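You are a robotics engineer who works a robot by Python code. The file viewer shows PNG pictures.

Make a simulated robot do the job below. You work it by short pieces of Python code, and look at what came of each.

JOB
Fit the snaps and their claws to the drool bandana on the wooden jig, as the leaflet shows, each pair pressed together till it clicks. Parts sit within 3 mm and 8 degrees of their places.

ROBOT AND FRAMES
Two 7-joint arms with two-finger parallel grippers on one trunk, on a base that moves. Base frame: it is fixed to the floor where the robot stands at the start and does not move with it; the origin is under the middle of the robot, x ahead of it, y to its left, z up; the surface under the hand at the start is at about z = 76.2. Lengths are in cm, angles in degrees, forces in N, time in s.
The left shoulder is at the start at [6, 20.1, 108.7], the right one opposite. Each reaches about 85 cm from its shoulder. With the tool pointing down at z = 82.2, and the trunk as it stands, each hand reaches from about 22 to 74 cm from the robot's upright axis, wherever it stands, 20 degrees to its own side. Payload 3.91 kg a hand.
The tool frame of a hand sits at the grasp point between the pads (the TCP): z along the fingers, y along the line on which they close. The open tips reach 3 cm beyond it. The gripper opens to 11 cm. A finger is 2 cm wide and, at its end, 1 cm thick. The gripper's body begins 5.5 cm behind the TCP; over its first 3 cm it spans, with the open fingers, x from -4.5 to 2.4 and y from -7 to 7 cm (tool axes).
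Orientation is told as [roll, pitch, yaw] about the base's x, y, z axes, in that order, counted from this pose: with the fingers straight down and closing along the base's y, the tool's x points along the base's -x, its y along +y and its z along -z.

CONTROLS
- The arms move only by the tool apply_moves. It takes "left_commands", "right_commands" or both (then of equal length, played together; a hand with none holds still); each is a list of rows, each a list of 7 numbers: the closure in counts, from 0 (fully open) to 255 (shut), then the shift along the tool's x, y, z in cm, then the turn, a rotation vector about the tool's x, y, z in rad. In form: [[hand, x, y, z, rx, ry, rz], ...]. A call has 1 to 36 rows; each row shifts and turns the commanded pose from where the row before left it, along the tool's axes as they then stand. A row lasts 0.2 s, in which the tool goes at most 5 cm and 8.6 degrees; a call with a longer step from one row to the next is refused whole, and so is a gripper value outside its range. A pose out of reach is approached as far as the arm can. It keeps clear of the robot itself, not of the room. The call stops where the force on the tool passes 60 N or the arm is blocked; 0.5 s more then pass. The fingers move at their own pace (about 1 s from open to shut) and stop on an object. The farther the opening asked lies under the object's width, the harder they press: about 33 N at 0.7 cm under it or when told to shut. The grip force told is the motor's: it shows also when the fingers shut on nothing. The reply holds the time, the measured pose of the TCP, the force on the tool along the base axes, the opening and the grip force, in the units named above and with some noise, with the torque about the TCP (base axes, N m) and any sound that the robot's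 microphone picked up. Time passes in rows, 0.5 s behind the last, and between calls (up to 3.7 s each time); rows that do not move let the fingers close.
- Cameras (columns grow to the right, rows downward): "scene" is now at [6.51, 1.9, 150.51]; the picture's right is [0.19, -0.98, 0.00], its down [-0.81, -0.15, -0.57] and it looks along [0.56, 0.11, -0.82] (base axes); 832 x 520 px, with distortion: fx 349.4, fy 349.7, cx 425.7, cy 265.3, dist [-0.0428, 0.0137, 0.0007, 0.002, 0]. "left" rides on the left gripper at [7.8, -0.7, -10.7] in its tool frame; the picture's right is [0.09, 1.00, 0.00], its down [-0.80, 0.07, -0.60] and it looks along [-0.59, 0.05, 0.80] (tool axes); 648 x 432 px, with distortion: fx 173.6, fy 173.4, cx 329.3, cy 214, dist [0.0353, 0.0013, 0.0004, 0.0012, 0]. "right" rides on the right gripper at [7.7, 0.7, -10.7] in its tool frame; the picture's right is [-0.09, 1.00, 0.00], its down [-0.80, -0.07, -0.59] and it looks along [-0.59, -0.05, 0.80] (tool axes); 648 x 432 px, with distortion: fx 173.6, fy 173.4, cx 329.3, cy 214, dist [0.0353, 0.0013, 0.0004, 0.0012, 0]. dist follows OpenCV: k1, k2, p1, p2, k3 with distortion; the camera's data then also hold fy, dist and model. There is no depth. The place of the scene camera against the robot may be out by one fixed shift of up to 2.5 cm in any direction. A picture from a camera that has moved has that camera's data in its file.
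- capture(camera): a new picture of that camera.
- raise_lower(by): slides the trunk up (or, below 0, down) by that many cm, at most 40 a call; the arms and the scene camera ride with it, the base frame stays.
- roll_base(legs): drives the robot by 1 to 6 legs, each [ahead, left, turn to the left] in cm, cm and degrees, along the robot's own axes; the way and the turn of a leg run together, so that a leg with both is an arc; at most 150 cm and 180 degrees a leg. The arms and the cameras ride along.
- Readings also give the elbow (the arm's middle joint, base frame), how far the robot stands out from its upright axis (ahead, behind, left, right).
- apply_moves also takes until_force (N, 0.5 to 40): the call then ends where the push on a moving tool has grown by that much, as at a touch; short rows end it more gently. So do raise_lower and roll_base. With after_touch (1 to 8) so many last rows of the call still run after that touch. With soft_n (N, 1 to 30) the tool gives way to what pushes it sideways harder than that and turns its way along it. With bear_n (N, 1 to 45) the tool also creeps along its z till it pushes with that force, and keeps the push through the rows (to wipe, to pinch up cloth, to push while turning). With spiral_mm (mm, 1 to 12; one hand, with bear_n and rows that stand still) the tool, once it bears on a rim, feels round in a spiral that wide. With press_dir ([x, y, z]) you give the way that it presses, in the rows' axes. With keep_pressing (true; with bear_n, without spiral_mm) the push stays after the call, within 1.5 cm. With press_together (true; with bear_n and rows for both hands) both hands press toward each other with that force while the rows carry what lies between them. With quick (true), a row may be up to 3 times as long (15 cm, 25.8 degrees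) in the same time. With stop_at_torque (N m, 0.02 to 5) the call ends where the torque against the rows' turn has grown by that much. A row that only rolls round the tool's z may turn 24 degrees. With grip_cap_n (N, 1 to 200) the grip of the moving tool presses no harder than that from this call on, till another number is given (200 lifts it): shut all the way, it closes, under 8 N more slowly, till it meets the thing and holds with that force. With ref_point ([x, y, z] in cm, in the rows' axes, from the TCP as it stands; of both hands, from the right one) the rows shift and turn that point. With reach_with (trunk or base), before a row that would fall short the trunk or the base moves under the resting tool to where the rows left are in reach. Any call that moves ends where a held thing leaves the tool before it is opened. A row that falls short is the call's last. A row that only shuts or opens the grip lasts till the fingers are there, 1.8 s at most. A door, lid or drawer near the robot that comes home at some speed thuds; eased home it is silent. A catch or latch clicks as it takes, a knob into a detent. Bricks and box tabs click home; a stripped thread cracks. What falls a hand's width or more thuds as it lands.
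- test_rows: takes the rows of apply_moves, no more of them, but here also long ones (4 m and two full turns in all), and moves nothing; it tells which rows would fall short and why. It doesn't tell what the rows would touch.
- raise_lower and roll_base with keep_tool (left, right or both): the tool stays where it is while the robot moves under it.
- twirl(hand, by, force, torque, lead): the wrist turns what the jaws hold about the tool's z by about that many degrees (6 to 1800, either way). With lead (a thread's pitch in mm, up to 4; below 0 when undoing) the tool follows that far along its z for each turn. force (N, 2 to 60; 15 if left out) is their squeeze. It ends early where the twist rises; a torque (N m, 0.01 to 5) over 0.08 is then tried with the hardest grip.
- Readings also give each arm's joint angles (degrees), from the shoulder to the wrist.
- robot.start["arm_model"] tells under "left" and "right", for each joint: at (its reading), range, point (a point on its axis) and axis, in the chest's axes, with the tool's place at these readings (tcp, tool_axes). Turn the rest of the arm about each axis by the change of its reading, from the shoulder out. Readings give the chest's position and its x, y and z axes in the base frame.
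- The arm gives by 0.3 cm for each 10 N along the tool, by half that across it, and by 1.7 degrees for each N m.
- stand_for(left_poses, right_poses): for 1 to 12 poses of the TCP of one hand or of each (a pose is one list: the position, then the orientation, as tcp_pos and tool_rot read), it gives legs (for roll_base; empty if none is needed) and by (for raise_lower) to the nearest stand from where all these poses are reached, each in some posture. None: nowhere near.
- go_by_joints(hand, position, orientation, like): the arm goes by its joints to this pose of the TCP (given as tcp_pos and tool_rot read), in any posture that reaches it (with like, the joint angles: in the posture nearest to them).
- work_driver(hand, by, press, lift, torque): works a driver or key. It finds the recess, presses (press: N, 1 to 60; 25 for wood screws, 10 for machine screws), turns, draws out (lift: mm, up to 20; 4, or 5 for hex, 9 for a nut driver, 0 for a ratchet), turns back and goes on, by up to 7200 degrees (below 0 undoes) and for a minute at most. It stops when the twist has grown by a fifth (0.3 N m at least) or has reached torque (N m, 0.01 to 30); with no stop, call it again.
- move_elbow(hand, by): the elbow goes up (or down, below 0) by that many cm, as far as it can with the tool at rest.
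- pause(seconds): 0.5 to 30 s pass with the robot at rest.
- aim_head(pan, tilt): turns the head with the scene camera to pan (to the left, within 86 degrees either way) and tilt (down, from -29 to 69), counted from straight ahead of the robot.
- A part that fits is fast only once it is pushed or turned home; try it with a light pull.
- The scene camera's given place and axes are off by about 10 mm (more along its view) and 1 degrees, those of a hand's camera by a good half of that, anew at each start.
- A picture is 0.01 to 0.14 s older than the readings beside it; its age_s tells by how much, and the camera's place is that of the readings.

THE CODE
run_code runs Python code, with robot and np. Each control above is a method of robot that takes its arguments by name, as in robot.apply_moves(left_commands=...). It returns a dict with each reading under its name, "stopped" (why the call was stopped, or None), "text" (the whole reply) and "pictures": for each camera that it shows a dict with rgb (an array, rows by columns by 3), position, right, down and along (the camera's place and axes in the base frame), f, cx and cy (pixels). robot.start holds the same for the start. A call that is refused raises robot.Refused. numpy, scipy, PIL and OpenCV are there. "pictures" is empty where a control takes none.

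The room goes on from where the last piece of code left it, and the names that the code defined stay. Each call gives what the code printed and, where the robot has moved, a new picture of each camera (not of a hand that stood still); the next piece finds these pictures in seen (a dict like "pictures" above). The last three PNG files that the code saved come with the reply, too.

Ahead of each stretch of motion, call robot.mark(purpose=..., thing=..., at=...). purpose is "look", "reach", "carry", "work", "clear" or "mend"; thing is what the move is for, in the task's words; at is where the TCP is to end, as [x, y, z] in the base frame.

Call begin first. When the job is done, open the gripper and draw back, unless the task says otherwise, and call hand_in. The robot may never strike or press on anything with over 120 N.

Request:
begin()

```text
The code runs in /workdir/runs/start0.
time: 0.0
left_tcp_pos: [40.88, 40.82, 101.47]
left_tool_rot: [-0.1, 0.1, 0.1]
left_contact_force: [-0.3, 0.1, -0.3]
left_torque: [-0.01, 0.0, -0.01]
left_finger_gap: 10.98
left_gripper_force: 0.0
left_joint angles: [21.1, 16.1, -2.3, 98.0, -20.7, 59.4, -13.6]
left_elbow: [14.82, 34.75, 137.85]
right_tcp_pos: [37.69, -1.25, 109.39]
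right_tool_rot: [0.0, 0.1, 0.1]
right_contact_force: [-0.9, -1.1, 0.3]
right_torque: [0.03, 0.02, 0.0]
right_finger_gap: 11.01
right_gripper_force: 0.1
right_joint angles: [-45.8, 24.9, -9.7, 98.6, -12.8, 69.4, 42.4]
right_elbow: [15.93, -21.13, 140.78]
trunk travel left (down, up): [-53.1, 5.9]
robot x, y, heading: [0.33, -0.11, -0.1]
stands out: [45.9, 28.7, 47.9, 29.8]
chest position: [0.1, 0.07, 108.78]
chest axes: [[1.0, 0.0, -0.0015], [0.0, 1.0, -0.0009], [0.0015, 0.0009, 1.0]]
head pan, tilt: [10.8, 55.4]
at 0 s; pictures: scene, right, left
```

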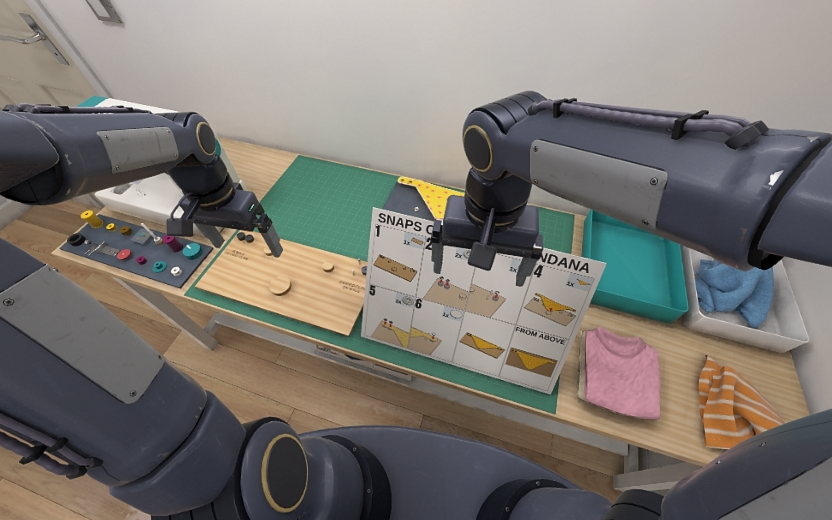

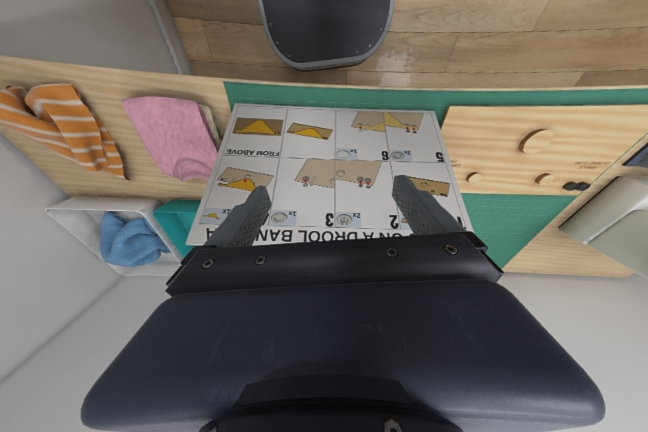

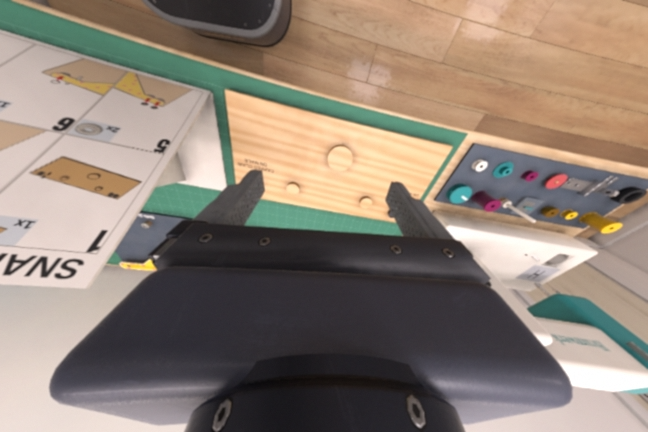

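```python
import cv2, numpy as np
from PIL import Image
def save(name, rgb, box=None, s=3, rot=False):
    a = rgb
    if box is not None:
        x0,y0,x1,y1 = box
        a = a[y0:y1, x0:x1]
    a = cv2.resize(a, None, fx=s, fy=s, interpolation=cv2.INTER_CUBIC)
    if rot: a = a[::-1, ::-1]
    Image.fromarray(np.ascontiguousarray(a)).save(name)
P = robot.start['pictures']
print(robot.start.keys())
for k,v in P.items():
    print(k, {a:b for a,b in v.items() if a!='rgb'})
save('a.png', P['scene']['rgb'], (350,160,620,410), 5)
save('b.png', P['right']['rgb'], (180,90,480,260), 5, True)
save('c.png', P['scene']['rgb'], (170,190,400,350), 5)
print(robot.start['arm_model'])
```

```text
dict_keys(['stopped', 'text', 'time', 'left_tcp_pos', 'left_tool_rot', 'left_contact_force', 'left_torque', 'left_finger_gap', 'left_gripper_force', 'left_joint angles', 'left_elbow', 'right_tcp_pos', 'right_tool_rot', 'right_contact_force', 'right_torque', 'right_finger_gap', 'right_gripper_force', 'right_joint angles', 'right_elbow', 'trunk travel left (down, up)', 'robot x, y, heading', 'stands out', 'chest position', 'chest axes', 'head pan, tilt', 'pictures', 'arm_model'])
scene {'position': array([  6.51,   1.9 , 150.51]), 'right': array([ 1.870e-01, -9.824e-01,  6.000e-04]), 'down': array([-0.8093, -0.1544, -0.5668]), 'along': array([ 0.5568,  0.1055, -0.8239]), 'f': 349.4, 'cx': 425.7, 'cy': 265.3, 'fy': 349.7, 'dist': array([-0.0428,  0.0137,  0.0007,  0.002 ,  0.    ]), 'model': 'radial', 'age_s': 0.112}
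right {'position': array([ 29.98,  -0.67, 120.14]), 'right': array([ 0.0878,  0.9961, -0.0033]), 'down': array([ 0.8022, -0.0687,  0.5931]), 'along': array([ 0.5906, -0.0547, -0.8051]), 'f': 173.6, 'cx': 329.3, 'cy': 214.0, 'fy': 173.4, 'dist': array([0.0353, 0.0013, 0.0004, 0.0012, 0.    ]), 'model': 'radial', 'age_s': 0.098}
left {'position': array([ 33.39,  40.2 , 112.19]), 'right': array([-0.0869,  0.9962, -0.0028]), 'down': array([0.8012, 0.0716, 0.594 ]), 'along': array([ 0.592 ,  0.0494, -0.8045]), 'f': 173.6, 'cx': 329.3, 'cy': 214.0, 'fy': 173.4, 'dist': array([0.0353, 0.0013, 0.0004, 0.0012, 0.    ]), 'model': 'radial', 'age_s': 0.091}
{'left': {'at': [21.12, 16.06, -2.26, 98.01, -20.71, 59.43, -13.65], 'range': [[-129.0, 129.0], [-84.0, 118.0], [-147.0, 147.0], [2.0, 152.0], [-164.0, 164.0], [-115.0, 115.0], [-172.0, 172.0]], 'point': [[5.86, 14.54, -15.07], [5.83, 20.04, 0.05], [8.44, 24.33, 8.86], [14.51, 34.32, 29.43], [22.88, 36.35, 24.37], [40.65, 40.67, 13.62], [40.67, 40.68, 6.62]], 'axis': [[-0.0014, 0.3421, 0.9397], [-0.3598, 0.8766, -0.3196], [-0.2568, -0.4224, -0.8693], [-0.3949, 0.8668, -0.3045], [-0.8378, -0.2036, 0.5067], [-0.236, 0.9718, 0.0004], [-0.0021, -0.0009, 1.0]], 'slides': [False, False, False, False, False, False, False], 'tcp': [40.7, 40.69, -6.88], 'tool_axes': [[-1.0, 0.0, -0.0021], [0.0, 1.0, 0.0009], [0.0021, 0.0009, -1.0]]}, 'right': {'at': [-45.77, 24.94, -9.69, 98.63, -12.77, 69.36, 42.36], 'range': [[-129.0, 129.0], [-84.0, 118.0], [-147.0, 147.0], [2.0, 152.0], [-164.0, 164.0], [-115.0, 115.0], [-172.0, 172.0]], 'point': [[5.86, -14.71, -15.1], [5.84, -20.24, 0.01], [8.8, -20.52, 9.71], [15.73, -21.18, 32.32], [22.64, -14.88, 28.82], [37.32, -1.49, 21.38], [37.33, -1.49, 14.38]], 'axis': [[0.0014, 0.3437, -0.9391], [-0.7169,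 0.655, 0.2387], [0.2927, -0.0279, 0.9558], [-0.6002, 0.7728, 0.2064], [0.692, 0.631, -0.3505], [-0.674, 0.7388, -0.0006], [0.0019, 0.0009, -1.0]], 'slides': [False, False, False, False, False, False, False], 'tcp': [37.36, -1.47, 0.88], 'tool_axes': [[-1.0, -0.0002, -0.0019], [-0.0002, 1.0, 0.0009], [0.0019, 0.0009, -1.0]]}}
at 0 s; pictures: a.png, b.png, c.png
```

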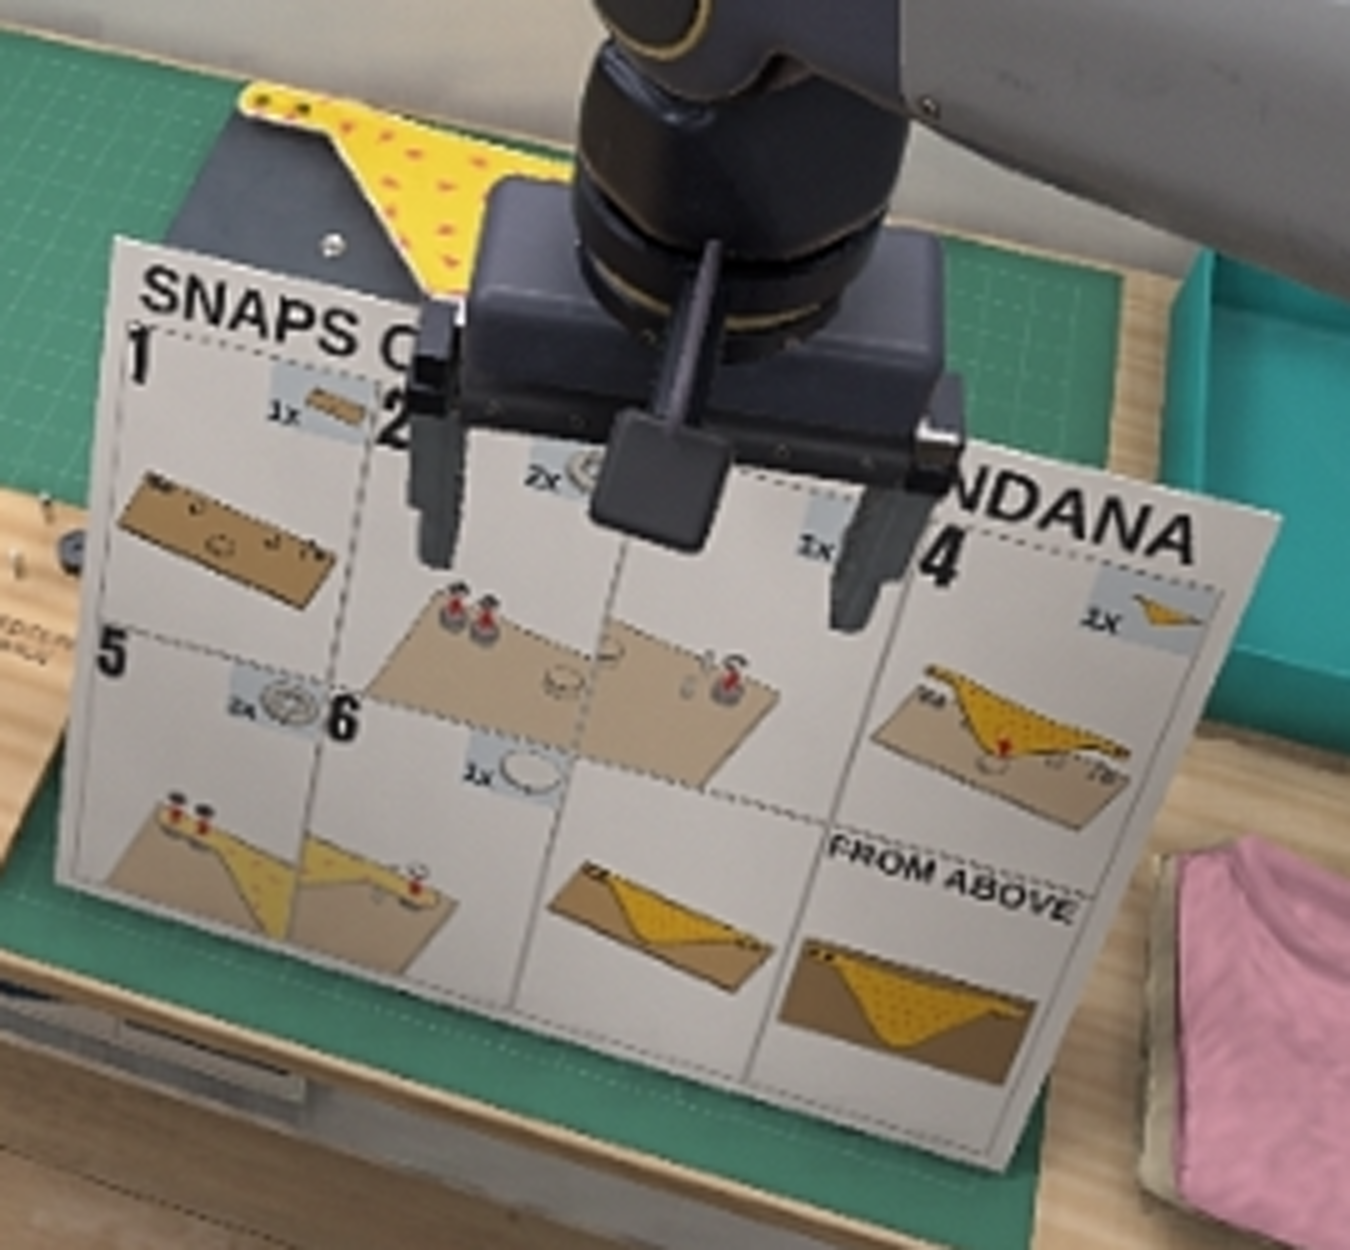

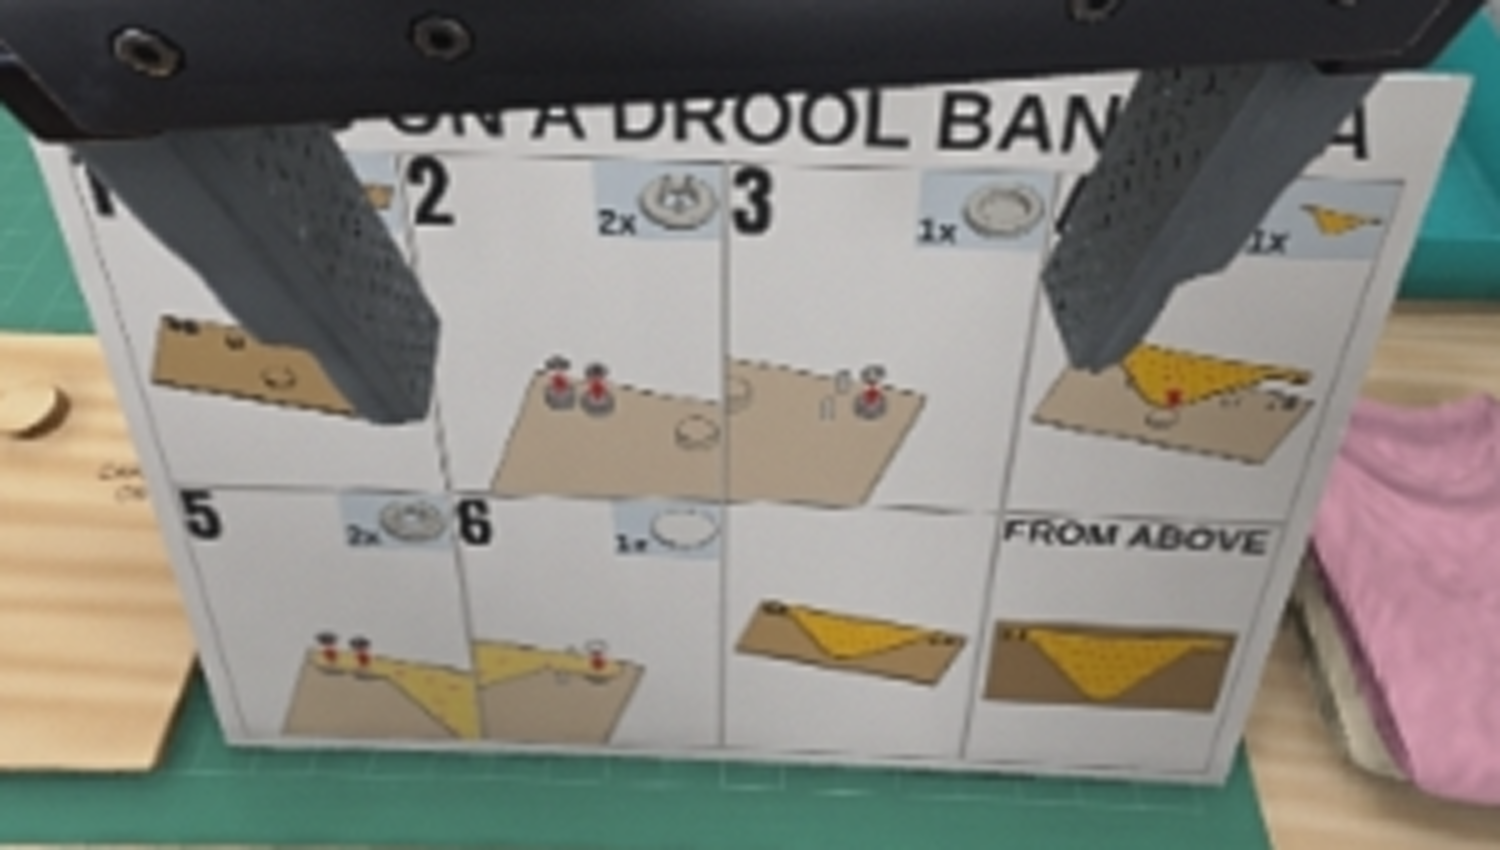

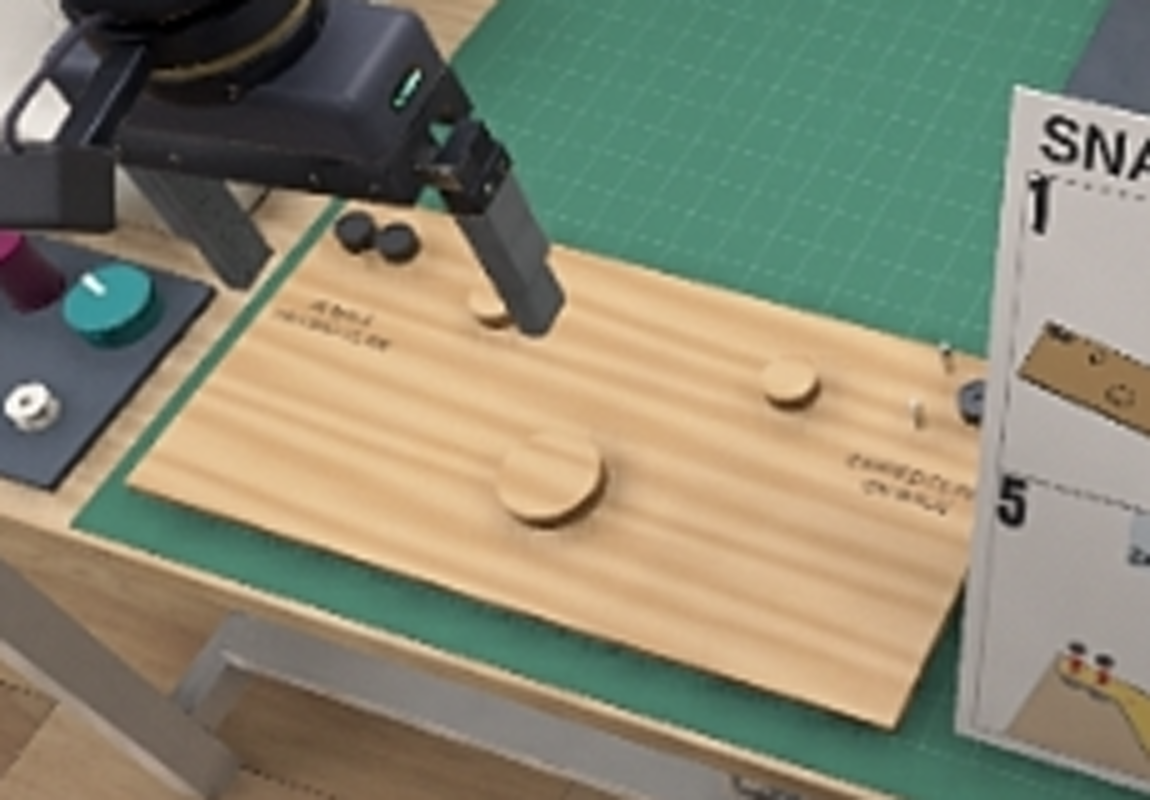

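```python
from scipy.spatial.transform import Rotation as Rot
def K(p): return np.array([[p['f'],0,p['cx']],[0,p.get('fy',p['f']),p['cy']],[0,0,1.]])
def Rm(p): return np.array([p['right'],p['down'],p['along']]).T
def ray(p,u,v):
    n = cv2.undistortPoints(np.array([[[u,v]]],float),K(p),np.array(p['dist'],float))[0,0]
    d = Rm(p)@np.array([n[0],n[1],1.])
    return np.array(p['position'],float), d/np.linalg.norm(d)
def onz(p,u,v,z):
    o,d = ray(p,u,v); return o+d*(z-o[2])/d[2]
def proj(p,X):
    X=np.atleast_2d(np.array(X,float))
    c=(X-np.array(p['position']))@Rm(p)
    uv,_=cv2.projectPoints(c.reshape(-1,1,3),np.zeros(3),np.zeros(3),K(p),np.array(p['dist'],float))
    return uv.reshape(-1,2)
def tri(*obs):
    A=np.zeros((3,3));b=np.zeros(3);L=[]
    for p,u,v in obs:
        o,d=ray(p,u,v);M=np.eye(3)-np.outer(d,d);A+=M;b+=M@o;L.append((o,M))
    X=np.linalg.solve(A,b)
    return X,[round(float(np.linalg.norm(M@(X-o))),2) for o,M in L]
def ortho(p,x0,x1,y0,y1,z,res=20,grid=None):
    # picture: up=+x, left=+y
    xs=np.arange(x1,x0,-1/res);ys=np.arange(y1,y0,-1/res)
    XX,YY=np.meshgrid(xs,ys,indexing='ij')
    X=np.stack([XX,YY,np.full_like(XX,z)],-1).reshape(-1,3)
    c=(X-np.array(p['position']))@Rm(p)
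    xn=c[:,0]/c[:,2];yn=c[:,1]/c[:,2];k1,k2,p1,p2,k3=p['dist'];r2=xn*xn+yn*yn
    f=1+k1*r2+k2*r2*r2+k3*r2**3
    u=(xn*f+2*p1*xn*yn+p2*(r2+2*xn*xn))*p['f']+p['cx'];v=(yn*f+p1*(r2+2*yn*yn)+2*p2*xn*yn)*p['fy']+p['cy']
    u[c[:,2]<=0]=-10
    im=cv2.remap(p['rgb'],u.reshape(XX.shape).astype(np.float32),v.reshape(XX.shape).astype(np.float32),cv2.INTER_CUBIC)
    im=np.ascontiguousarray(im)
    if grid:
        for x in np.arange(np.ceil(x0/grid)*grid,x1,grid):
            r=int(round((x1-x)*res));cv2.line(im,(0,r),(12,r),(255,0,0),1);cv2.putText(im,'%g'%x,(14,r+4),0,0.45,(255,0,0),1)
            for y in np.arange(np.ceil(y0/grid)*grid,y1,grid):
                cc=int(round((y1-y)*res));cv2.drawMarker(im,(cc,r),(255,0,0),cv2.MARKER_CROSS,5,1)
        for y in np.arange(np.ceil(y0/grid)*grid,y1,grid):
            cc=int(round((y1-y)*res));cv2.line(im,(cc,0),(cc,12),(255,0,0),1);cv2.putText(im,'%g'%y,(cc-10,26),0,0.45,(255,0,0),1)
    return im
def sv(n,im): Image.fromarray(np.ascontiguousarray(im)).save(n)
S=P['scene']
sv('a.png',ortho(S,20,80,-30,70,76.5,14,5))
sv('b.png',ortho(P['left'],20,80,-30,70,76.5,14,5))
save('c.png', P['left']['rgb'], (0,40,480,300), 3, True)
for n,uv in dict(jl=(195.5,287),jr=(348.5,335.5),bl=(361,336),br=(551,394),band=(398,179),snap=(416.5,208.5),d1=(241,236),d2=(249.5,238.5)).items():
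    print(n,onz(S,*uv,76.6).round(1))
print('leaflet top left', tri((S,373,207),(P['left'],93,286),(P['right'],473,231)))
print('leaflet top right', tri((S,606,263),(P['right'],186,245)))
print('leaflet bot left', tri((S,361,336),(P['left'],211,92),(P['right'],434.5,111)))
print('leaflet bot right', tri((S,551,394),(P['right'],235,103)))
print('big disc', tri((S,280,285),(P['left'],340.5,158),(P['right'],537,141)))
```

```text
jl [39.2 66.9 76.6]
jr [34.2 24.9 76.6]
bl [34.7 22.1 76.6]
br [ 29.7 -20.   76.6]
band [86.8 25.9 76.6]
snap [75.6 17.7 76.6]
d1 [56.6 63.4 76.6]
d2 [56.2 60.6 76.6]
leaflet top left (array([ 50.3016798 ,  19.74553872, 101.5800094 ]), [0.95, 0.98, 1.72])
leaflet top right (array([ 45.26826108, -21.51021673, 103.17973741]), [0.53, 0.53])
leaflet bot left (array([35.9572317 , 21.3881603 , 76.57659065]), [1.45, 0.69, 0.83])
leaflet bot right (array([ 31.30560541, -21.80978282,  72.7614554 ]), [0.72, 0.72])
big disc (array([44.15119439, 43.96112754, 78.16548956]), [1.55, 0.82, 0.8])
at 0 s; pictures: a.png, b.png, c.png
```

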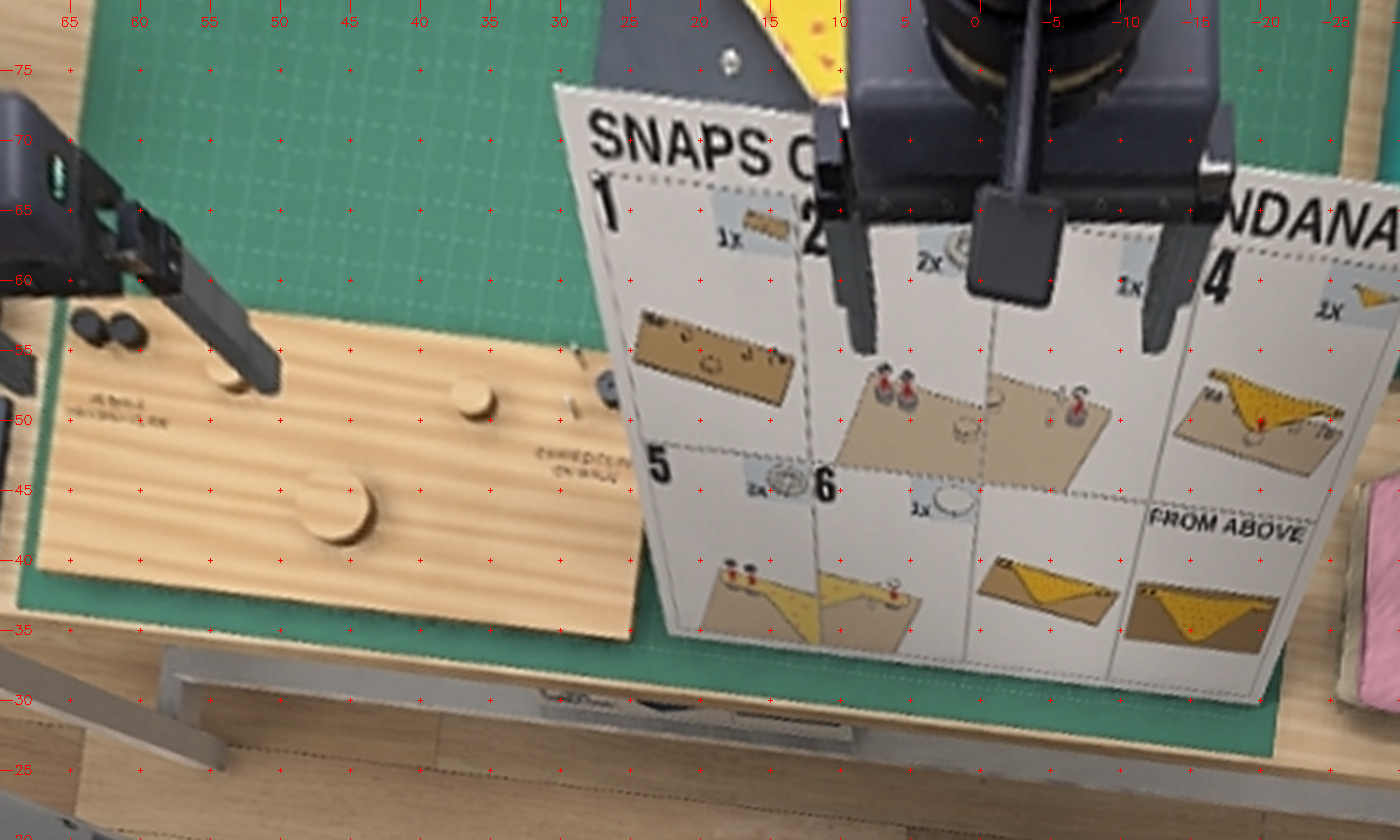

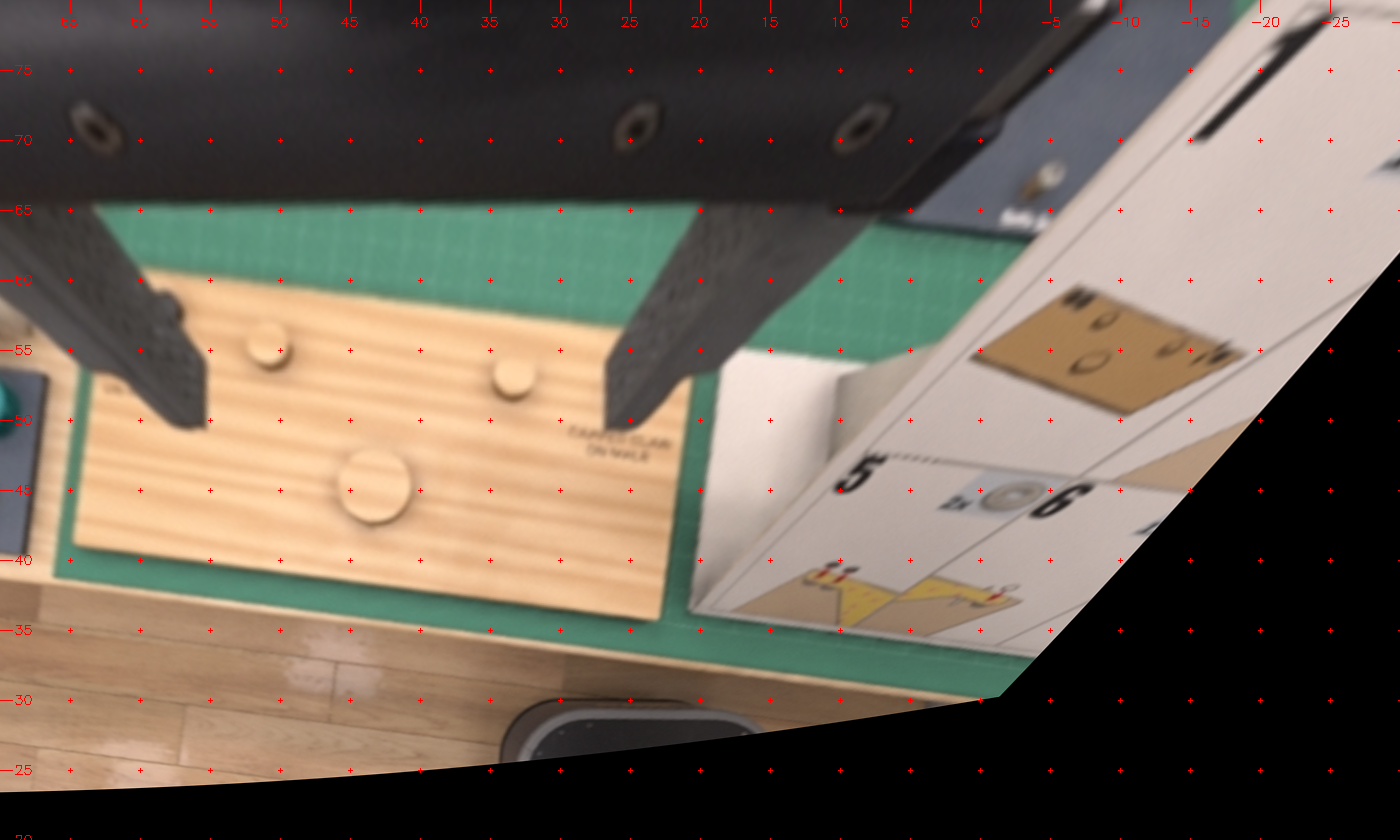

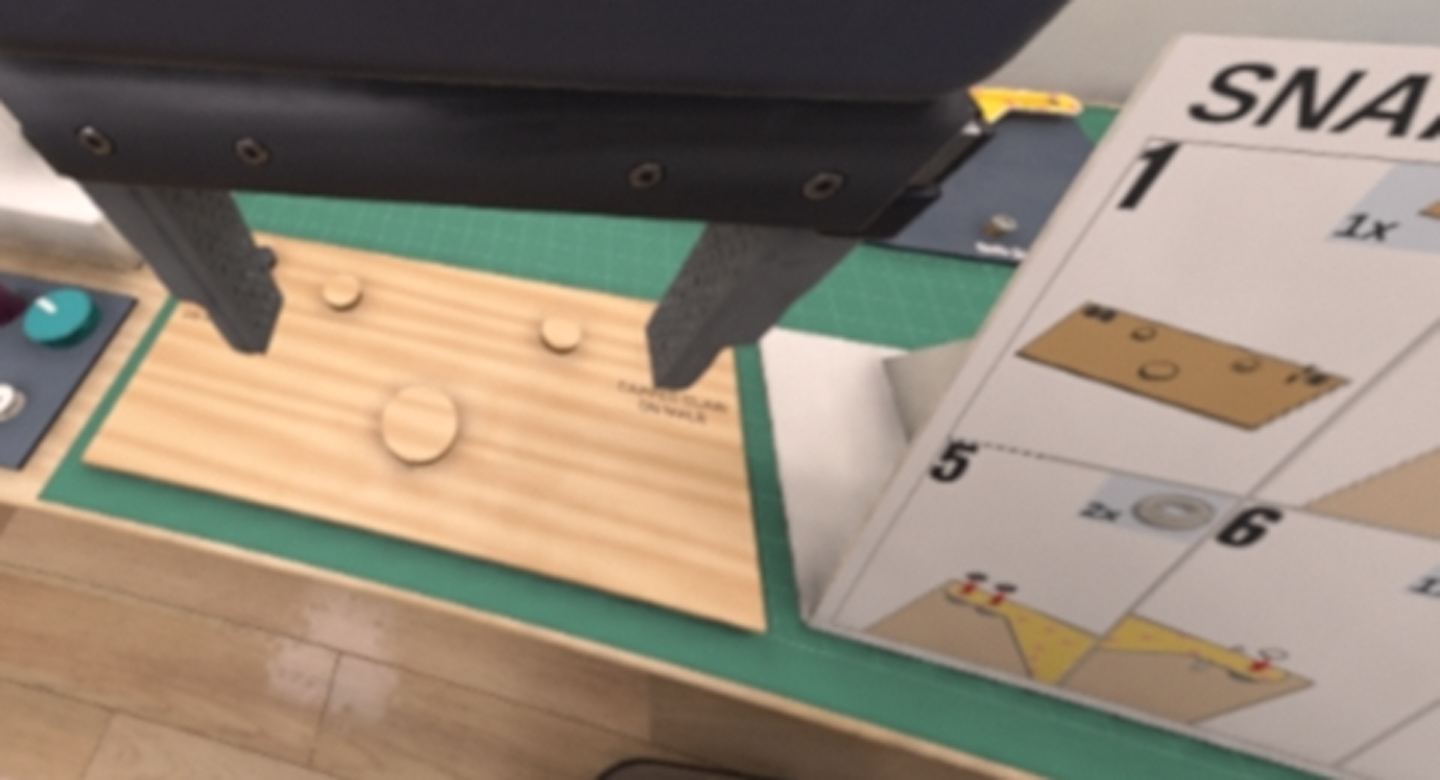

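```python
def cap(cam,n=4):
    ims=[]
    for i in range(n):
        r=robot.capture(camera=cam); p=r['pictures'][cam]; ims.append(p['rgb'].astype(np.float32))
    p=dict(p); p['rgb']=np.clip(np.mean(ims,0)+0.5,0,255).astype(np.uint8); p['r']={k:v for k,v in r.items() if k!='pictures'}
    return p
R0=cap('right',6); S0=cap('scene',4); L0=cap('left',4)
print(R0['r']['text'])
print(R0['position'],S0['position'],L0['position'])
save('a.png', R0['rgb'], (265,105,425,235), 10, True)
save('b.png', S0['rgb'], (0,80,440,440), 3.5)
save('c.png', S0['rgb'], (280,280,832,520), 2.5)
print('base front', tri((R0,300,68),(L0,178,25)), tri((R0,368,61),(L0,268,44)))
for z in (10,20,30): print(z, onz(R0,325,70,z), onz(L0,230,40,z))
```

```text
taken
[ 29.98  -0.67 120.14] [  6.51   1.9  150.51] [ 33.39  40.2  112.19]
base front (array([ 23.55093365, -12.8729829 ,  23.35645114]), [0.18, 0.18]) (array([24.06031926, 15.9987931 , 20.14014048]), [0.09, 0.09])
10 [24.59400679 -2.70804543 10.        ] [23.6316578  -1.96142564 10.        ]
20 [25.08302016 -2.52300408 20.        ] [24.58657924  2.16436217 20.        ]
30 [25.57203352 -2.33796273 30.        ] [25.54150068  6.29014998 30.        ]
at 0 s; pictures: a.png, b.png, c.png
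```

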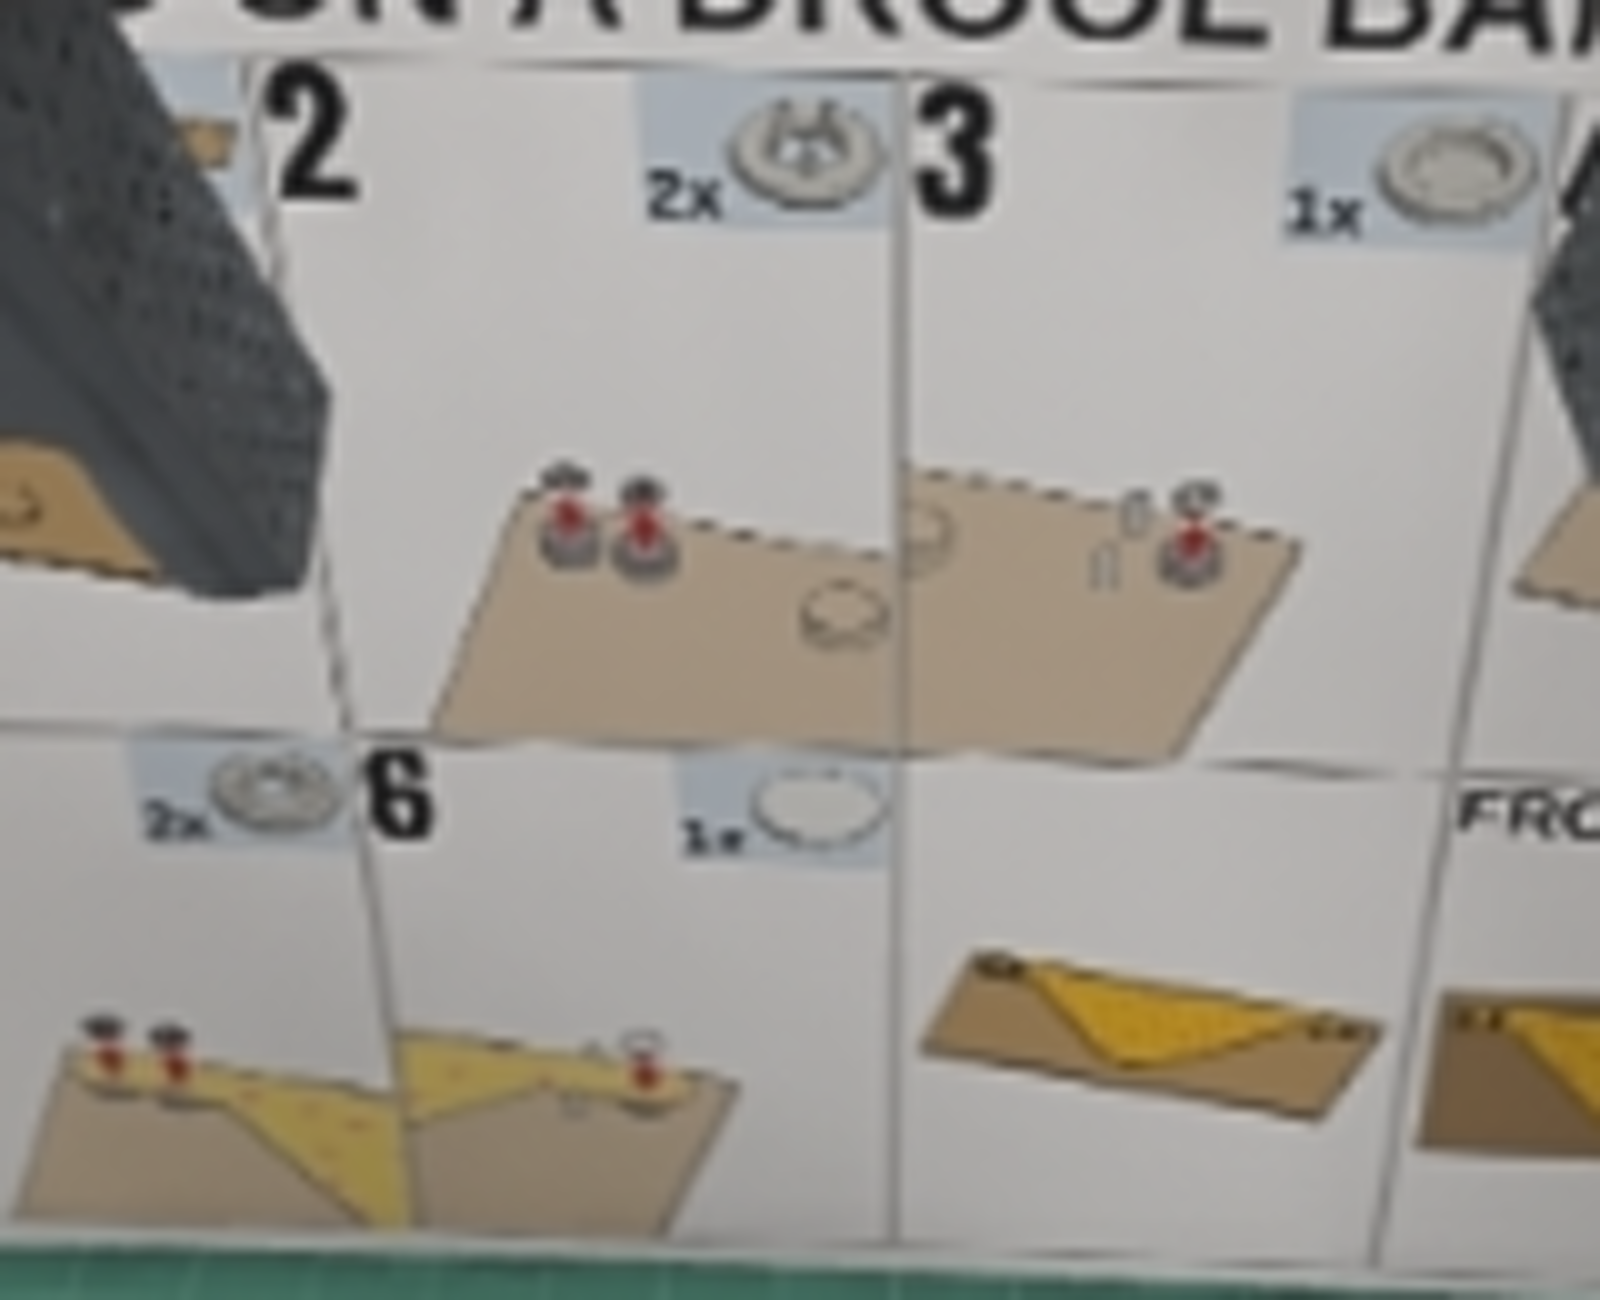

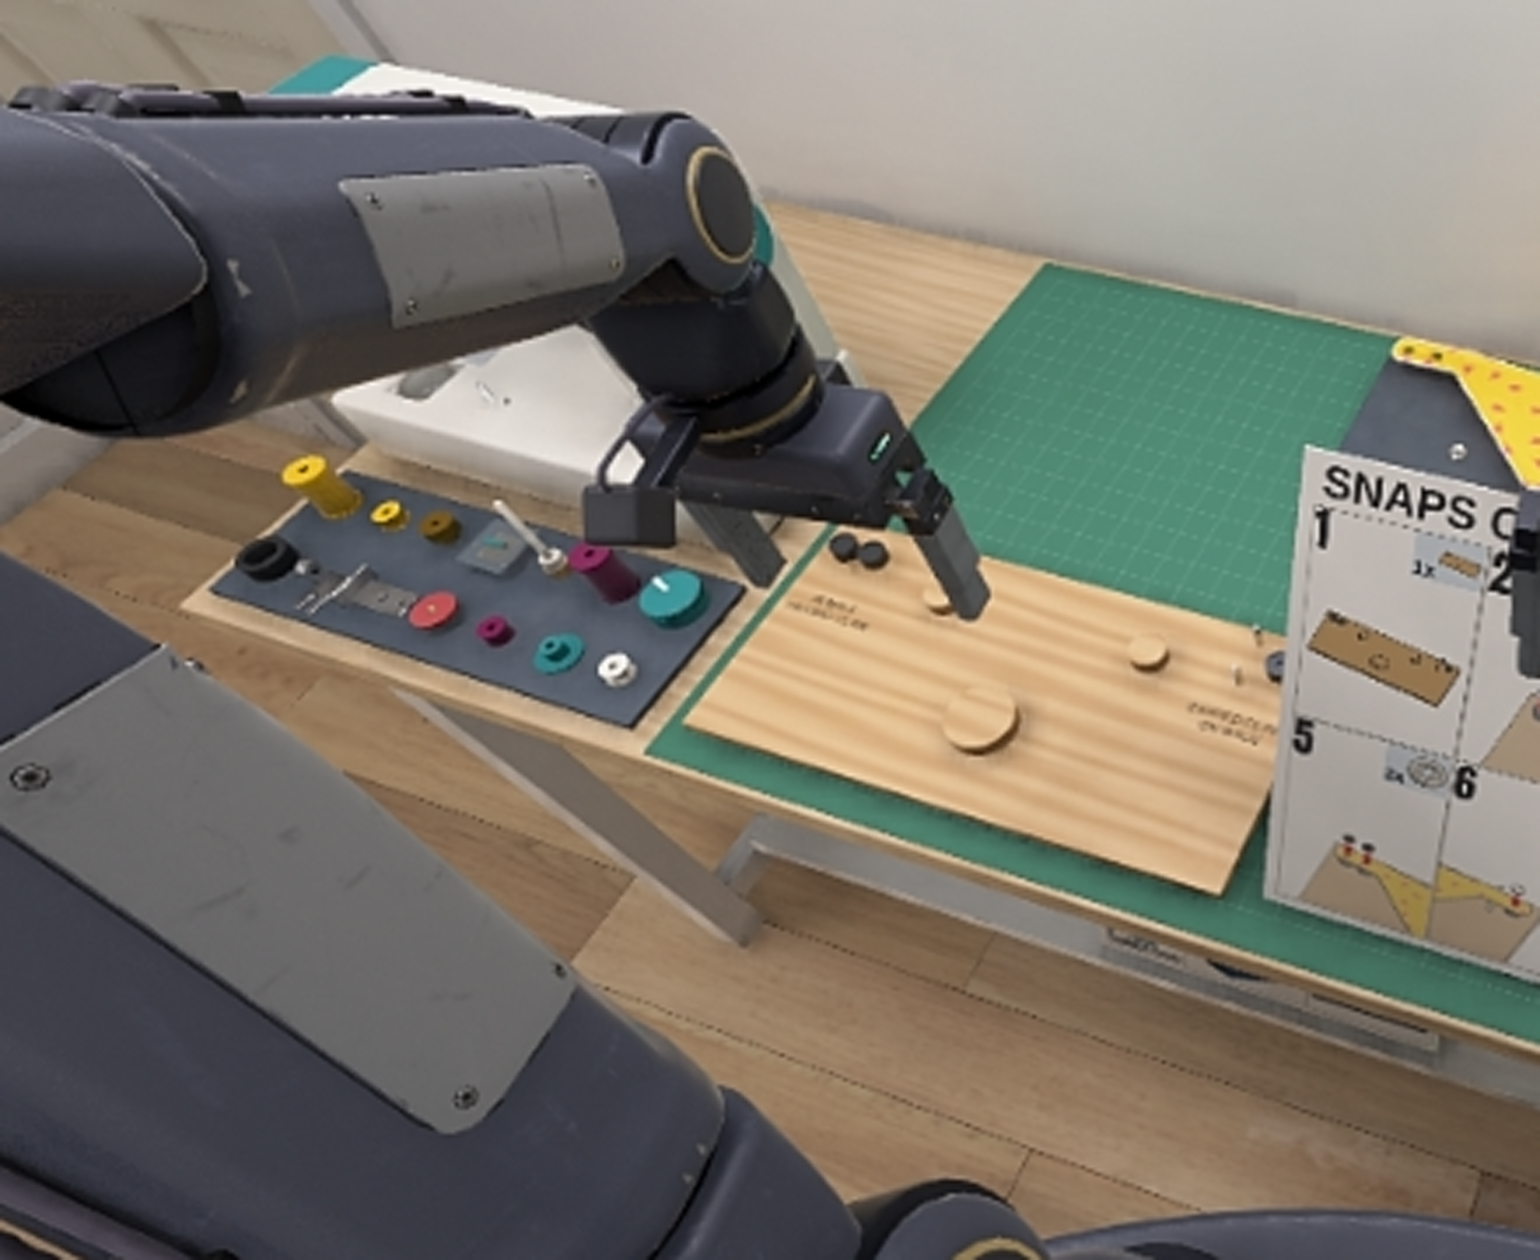

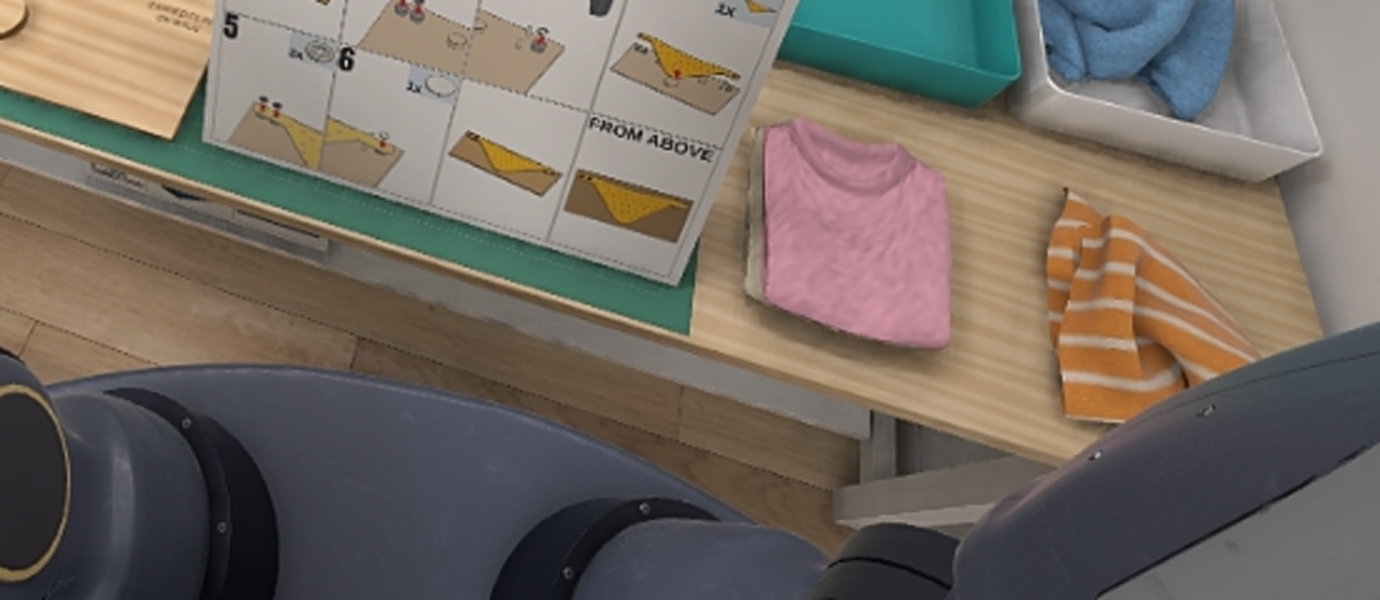

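```python
def brief(r):
    for k in ['stopped','time','left_tcp_pos','left_tool_rot','left_contact_force','left_torque','left_finger_gap','left_gripper_force','left_elbow','right_tcp_pos','right_tool_rot','right_contact_force','right_finger_gap','robot x, y, heading']:
        if k in r: print(k, r[k])
robot.mark(purpose='reach', thing='snaps and claws on the parts mat', at=[58,48,107])
r=robot.raise_lower(by=5.5); print(r['text'])
r=robot.roll_base(legs=[[11.5,13.4,-6.7]]); print(r['text'])
```

```text
time: 1.3
left_tcp_pos: [41.08, 40.82, 107.01]
left_tool_rot: [-0.1, 0.1, 0.1]
left_contact_force: [-0.6, 0.4, 0.1]
left_torque: [0.0, 0.0, -0.02]
left_finger_gap: 10.98
left_gripper_force: 0.1
left_joint angles: [20.8, 16.2, -2.6, 98.0, -20.6, 59.4, -13.7]
left_elbow: [14.84, 34.05, 143.37]
right_tcp_pos: [37.59, -1.25, 114.84]
right_tool_rot: [-0.1, 0.2, 0.1]
right_contact_force: [-0.1, 0.1, 0.3]
right_torque: [-0.02, -0.05, -0.01]
right_finger_gap: 11.01
right_gripper_force: 0.0
right_joint angles: [-45.8, 25.0, -9.7, 98.7, -12.8, 69.3, 42.4]
right_elbow: [16.26, -21.08, 146.66]
trunk travel left (down, up): [-58.6, 0.4]
robot x, y, heading: [0.33, -0.11, -0.1]
stands out: [45.9, 28.7, 47.9, 29.8]
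chest position: [0.21, 0.0, 114.12]
chest axes: [[1.0, 0.0, -0.0017], [0.0, 1.0, -0.001], [0.0017, 0.001, 1.0]]
head pan, tilt: [10.8, 55.4]
time: 3.1
left_tcp_pos: [57.7, 48.67, 107.04]
left_tool_rot: [-0.2, 0.2, -6.7]
left_contact_force: [-0.6, -0.1, 0.3]
left_torque: [0.0, 0.0, 0.01]
left_finger_gap: 10.98
left_gripper_force: 0.1
left_joint angles: [20.9, 16.2, -2.6, 97.9, -20.5, 59.5, -13.8]
left_elbow: [30.94, 45.22, 143.54]
right_tcp_pos: [49.41, 7.14, 114.89]
right_tool_rot: [-0.2, 0.1, -6.7]
right_contact_force: [-0.1, 0.8, -0.8]
right_torque: [-0.03, 0.02, 0.0]
right_finger_gap: 11.01
right_gripper_force: 0.1
right_joint angles: [-45.8, 25.1, -9.7, 98.5, -12.7, 69.5, 42.3]
right_elbow: [25.54, -10.27, 146.38]
trunk travel left (down, up): [-58.6, 0.4]
robot x, y, heading: [11.77, 12.77, -6.6]
stands out: [46.0, 28.7, 48.0, 29.8]
chest position: [12.35, 13.0, 114.17]
chest axes: [[0.993, -0.1177, -0.0019], [0.1177, 0.9931, -0.0013], [0.0021, 0.0011, 1.0]]
head pan, tilt: [10.8, 55.4]
at 3 s; pictures: scene, right, left
```

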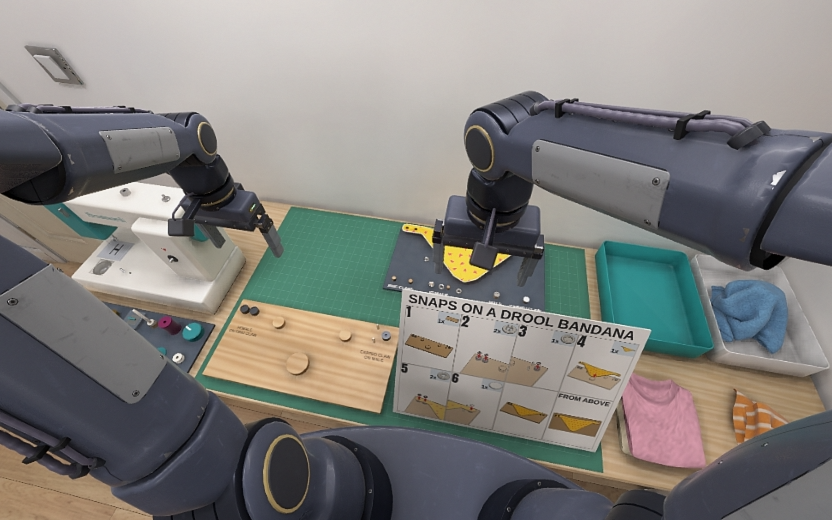

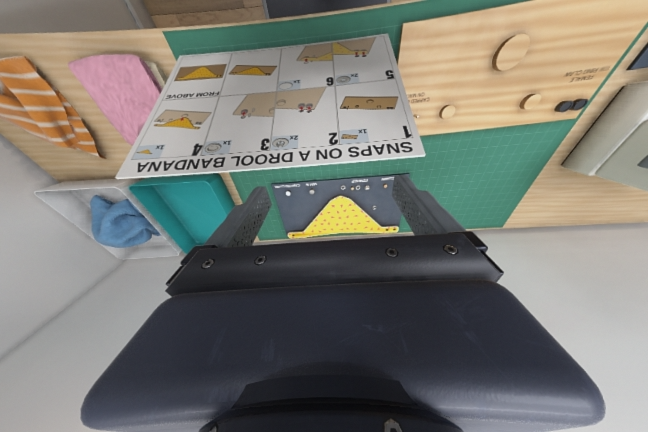

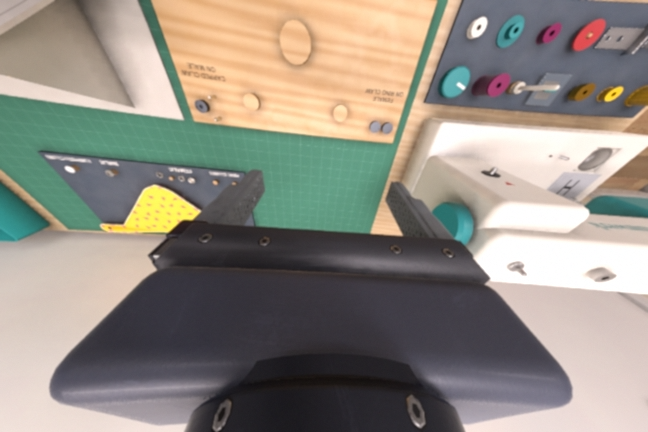

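```python
R1=cap('right',6); S1=cap('scene',6); L1=cap('left',6)
save('a.png', S1['rgb'], (375,210,555,320), 9)
save('b.png', R1['rgb'], (265,168,415,248), 11, True)
save('c.png', L1['rgb'], (30,50,270,245), 6.5, True)
for p in (R1,S1,L1): print({a:b for a,b in p.items() if a in('position','right','down','along')})
print(R1['r'])
```

```text
{'position': array([ 41.93,   8.7 , 125.58]), 'right': array([ 0.2045,  0.9788, -0.001 ]), 'down': array([ 0.7895, -0.1643,  0.5913]), 'along': array([ 0.5787, -0.1218, -0.8064])}
{'position': array([ 18.81,  13.95, 156.  ]), 'right': array([ 7.020e-02, -9.975e-01,  9.000e-04]), 'down': array([-0.8221, -0.0584, -0.5664]), 'along': array([ 0.565 ,  0.039 , -0.8241])}
{'position': array([ 49.89,  48.93, 117.73]), 'right': array([ 0.029 ,  0.9996, -0.0021]), 'down': array([ 0.8051, -0.0222,  0.5926]), 'along': array([ 0.5923, -0.0189, -0.8054])}
{'stopped': None, 'text': 'taken', 'taken': ''}
at 3 s; pictures: a.png, b.png, c.png
```

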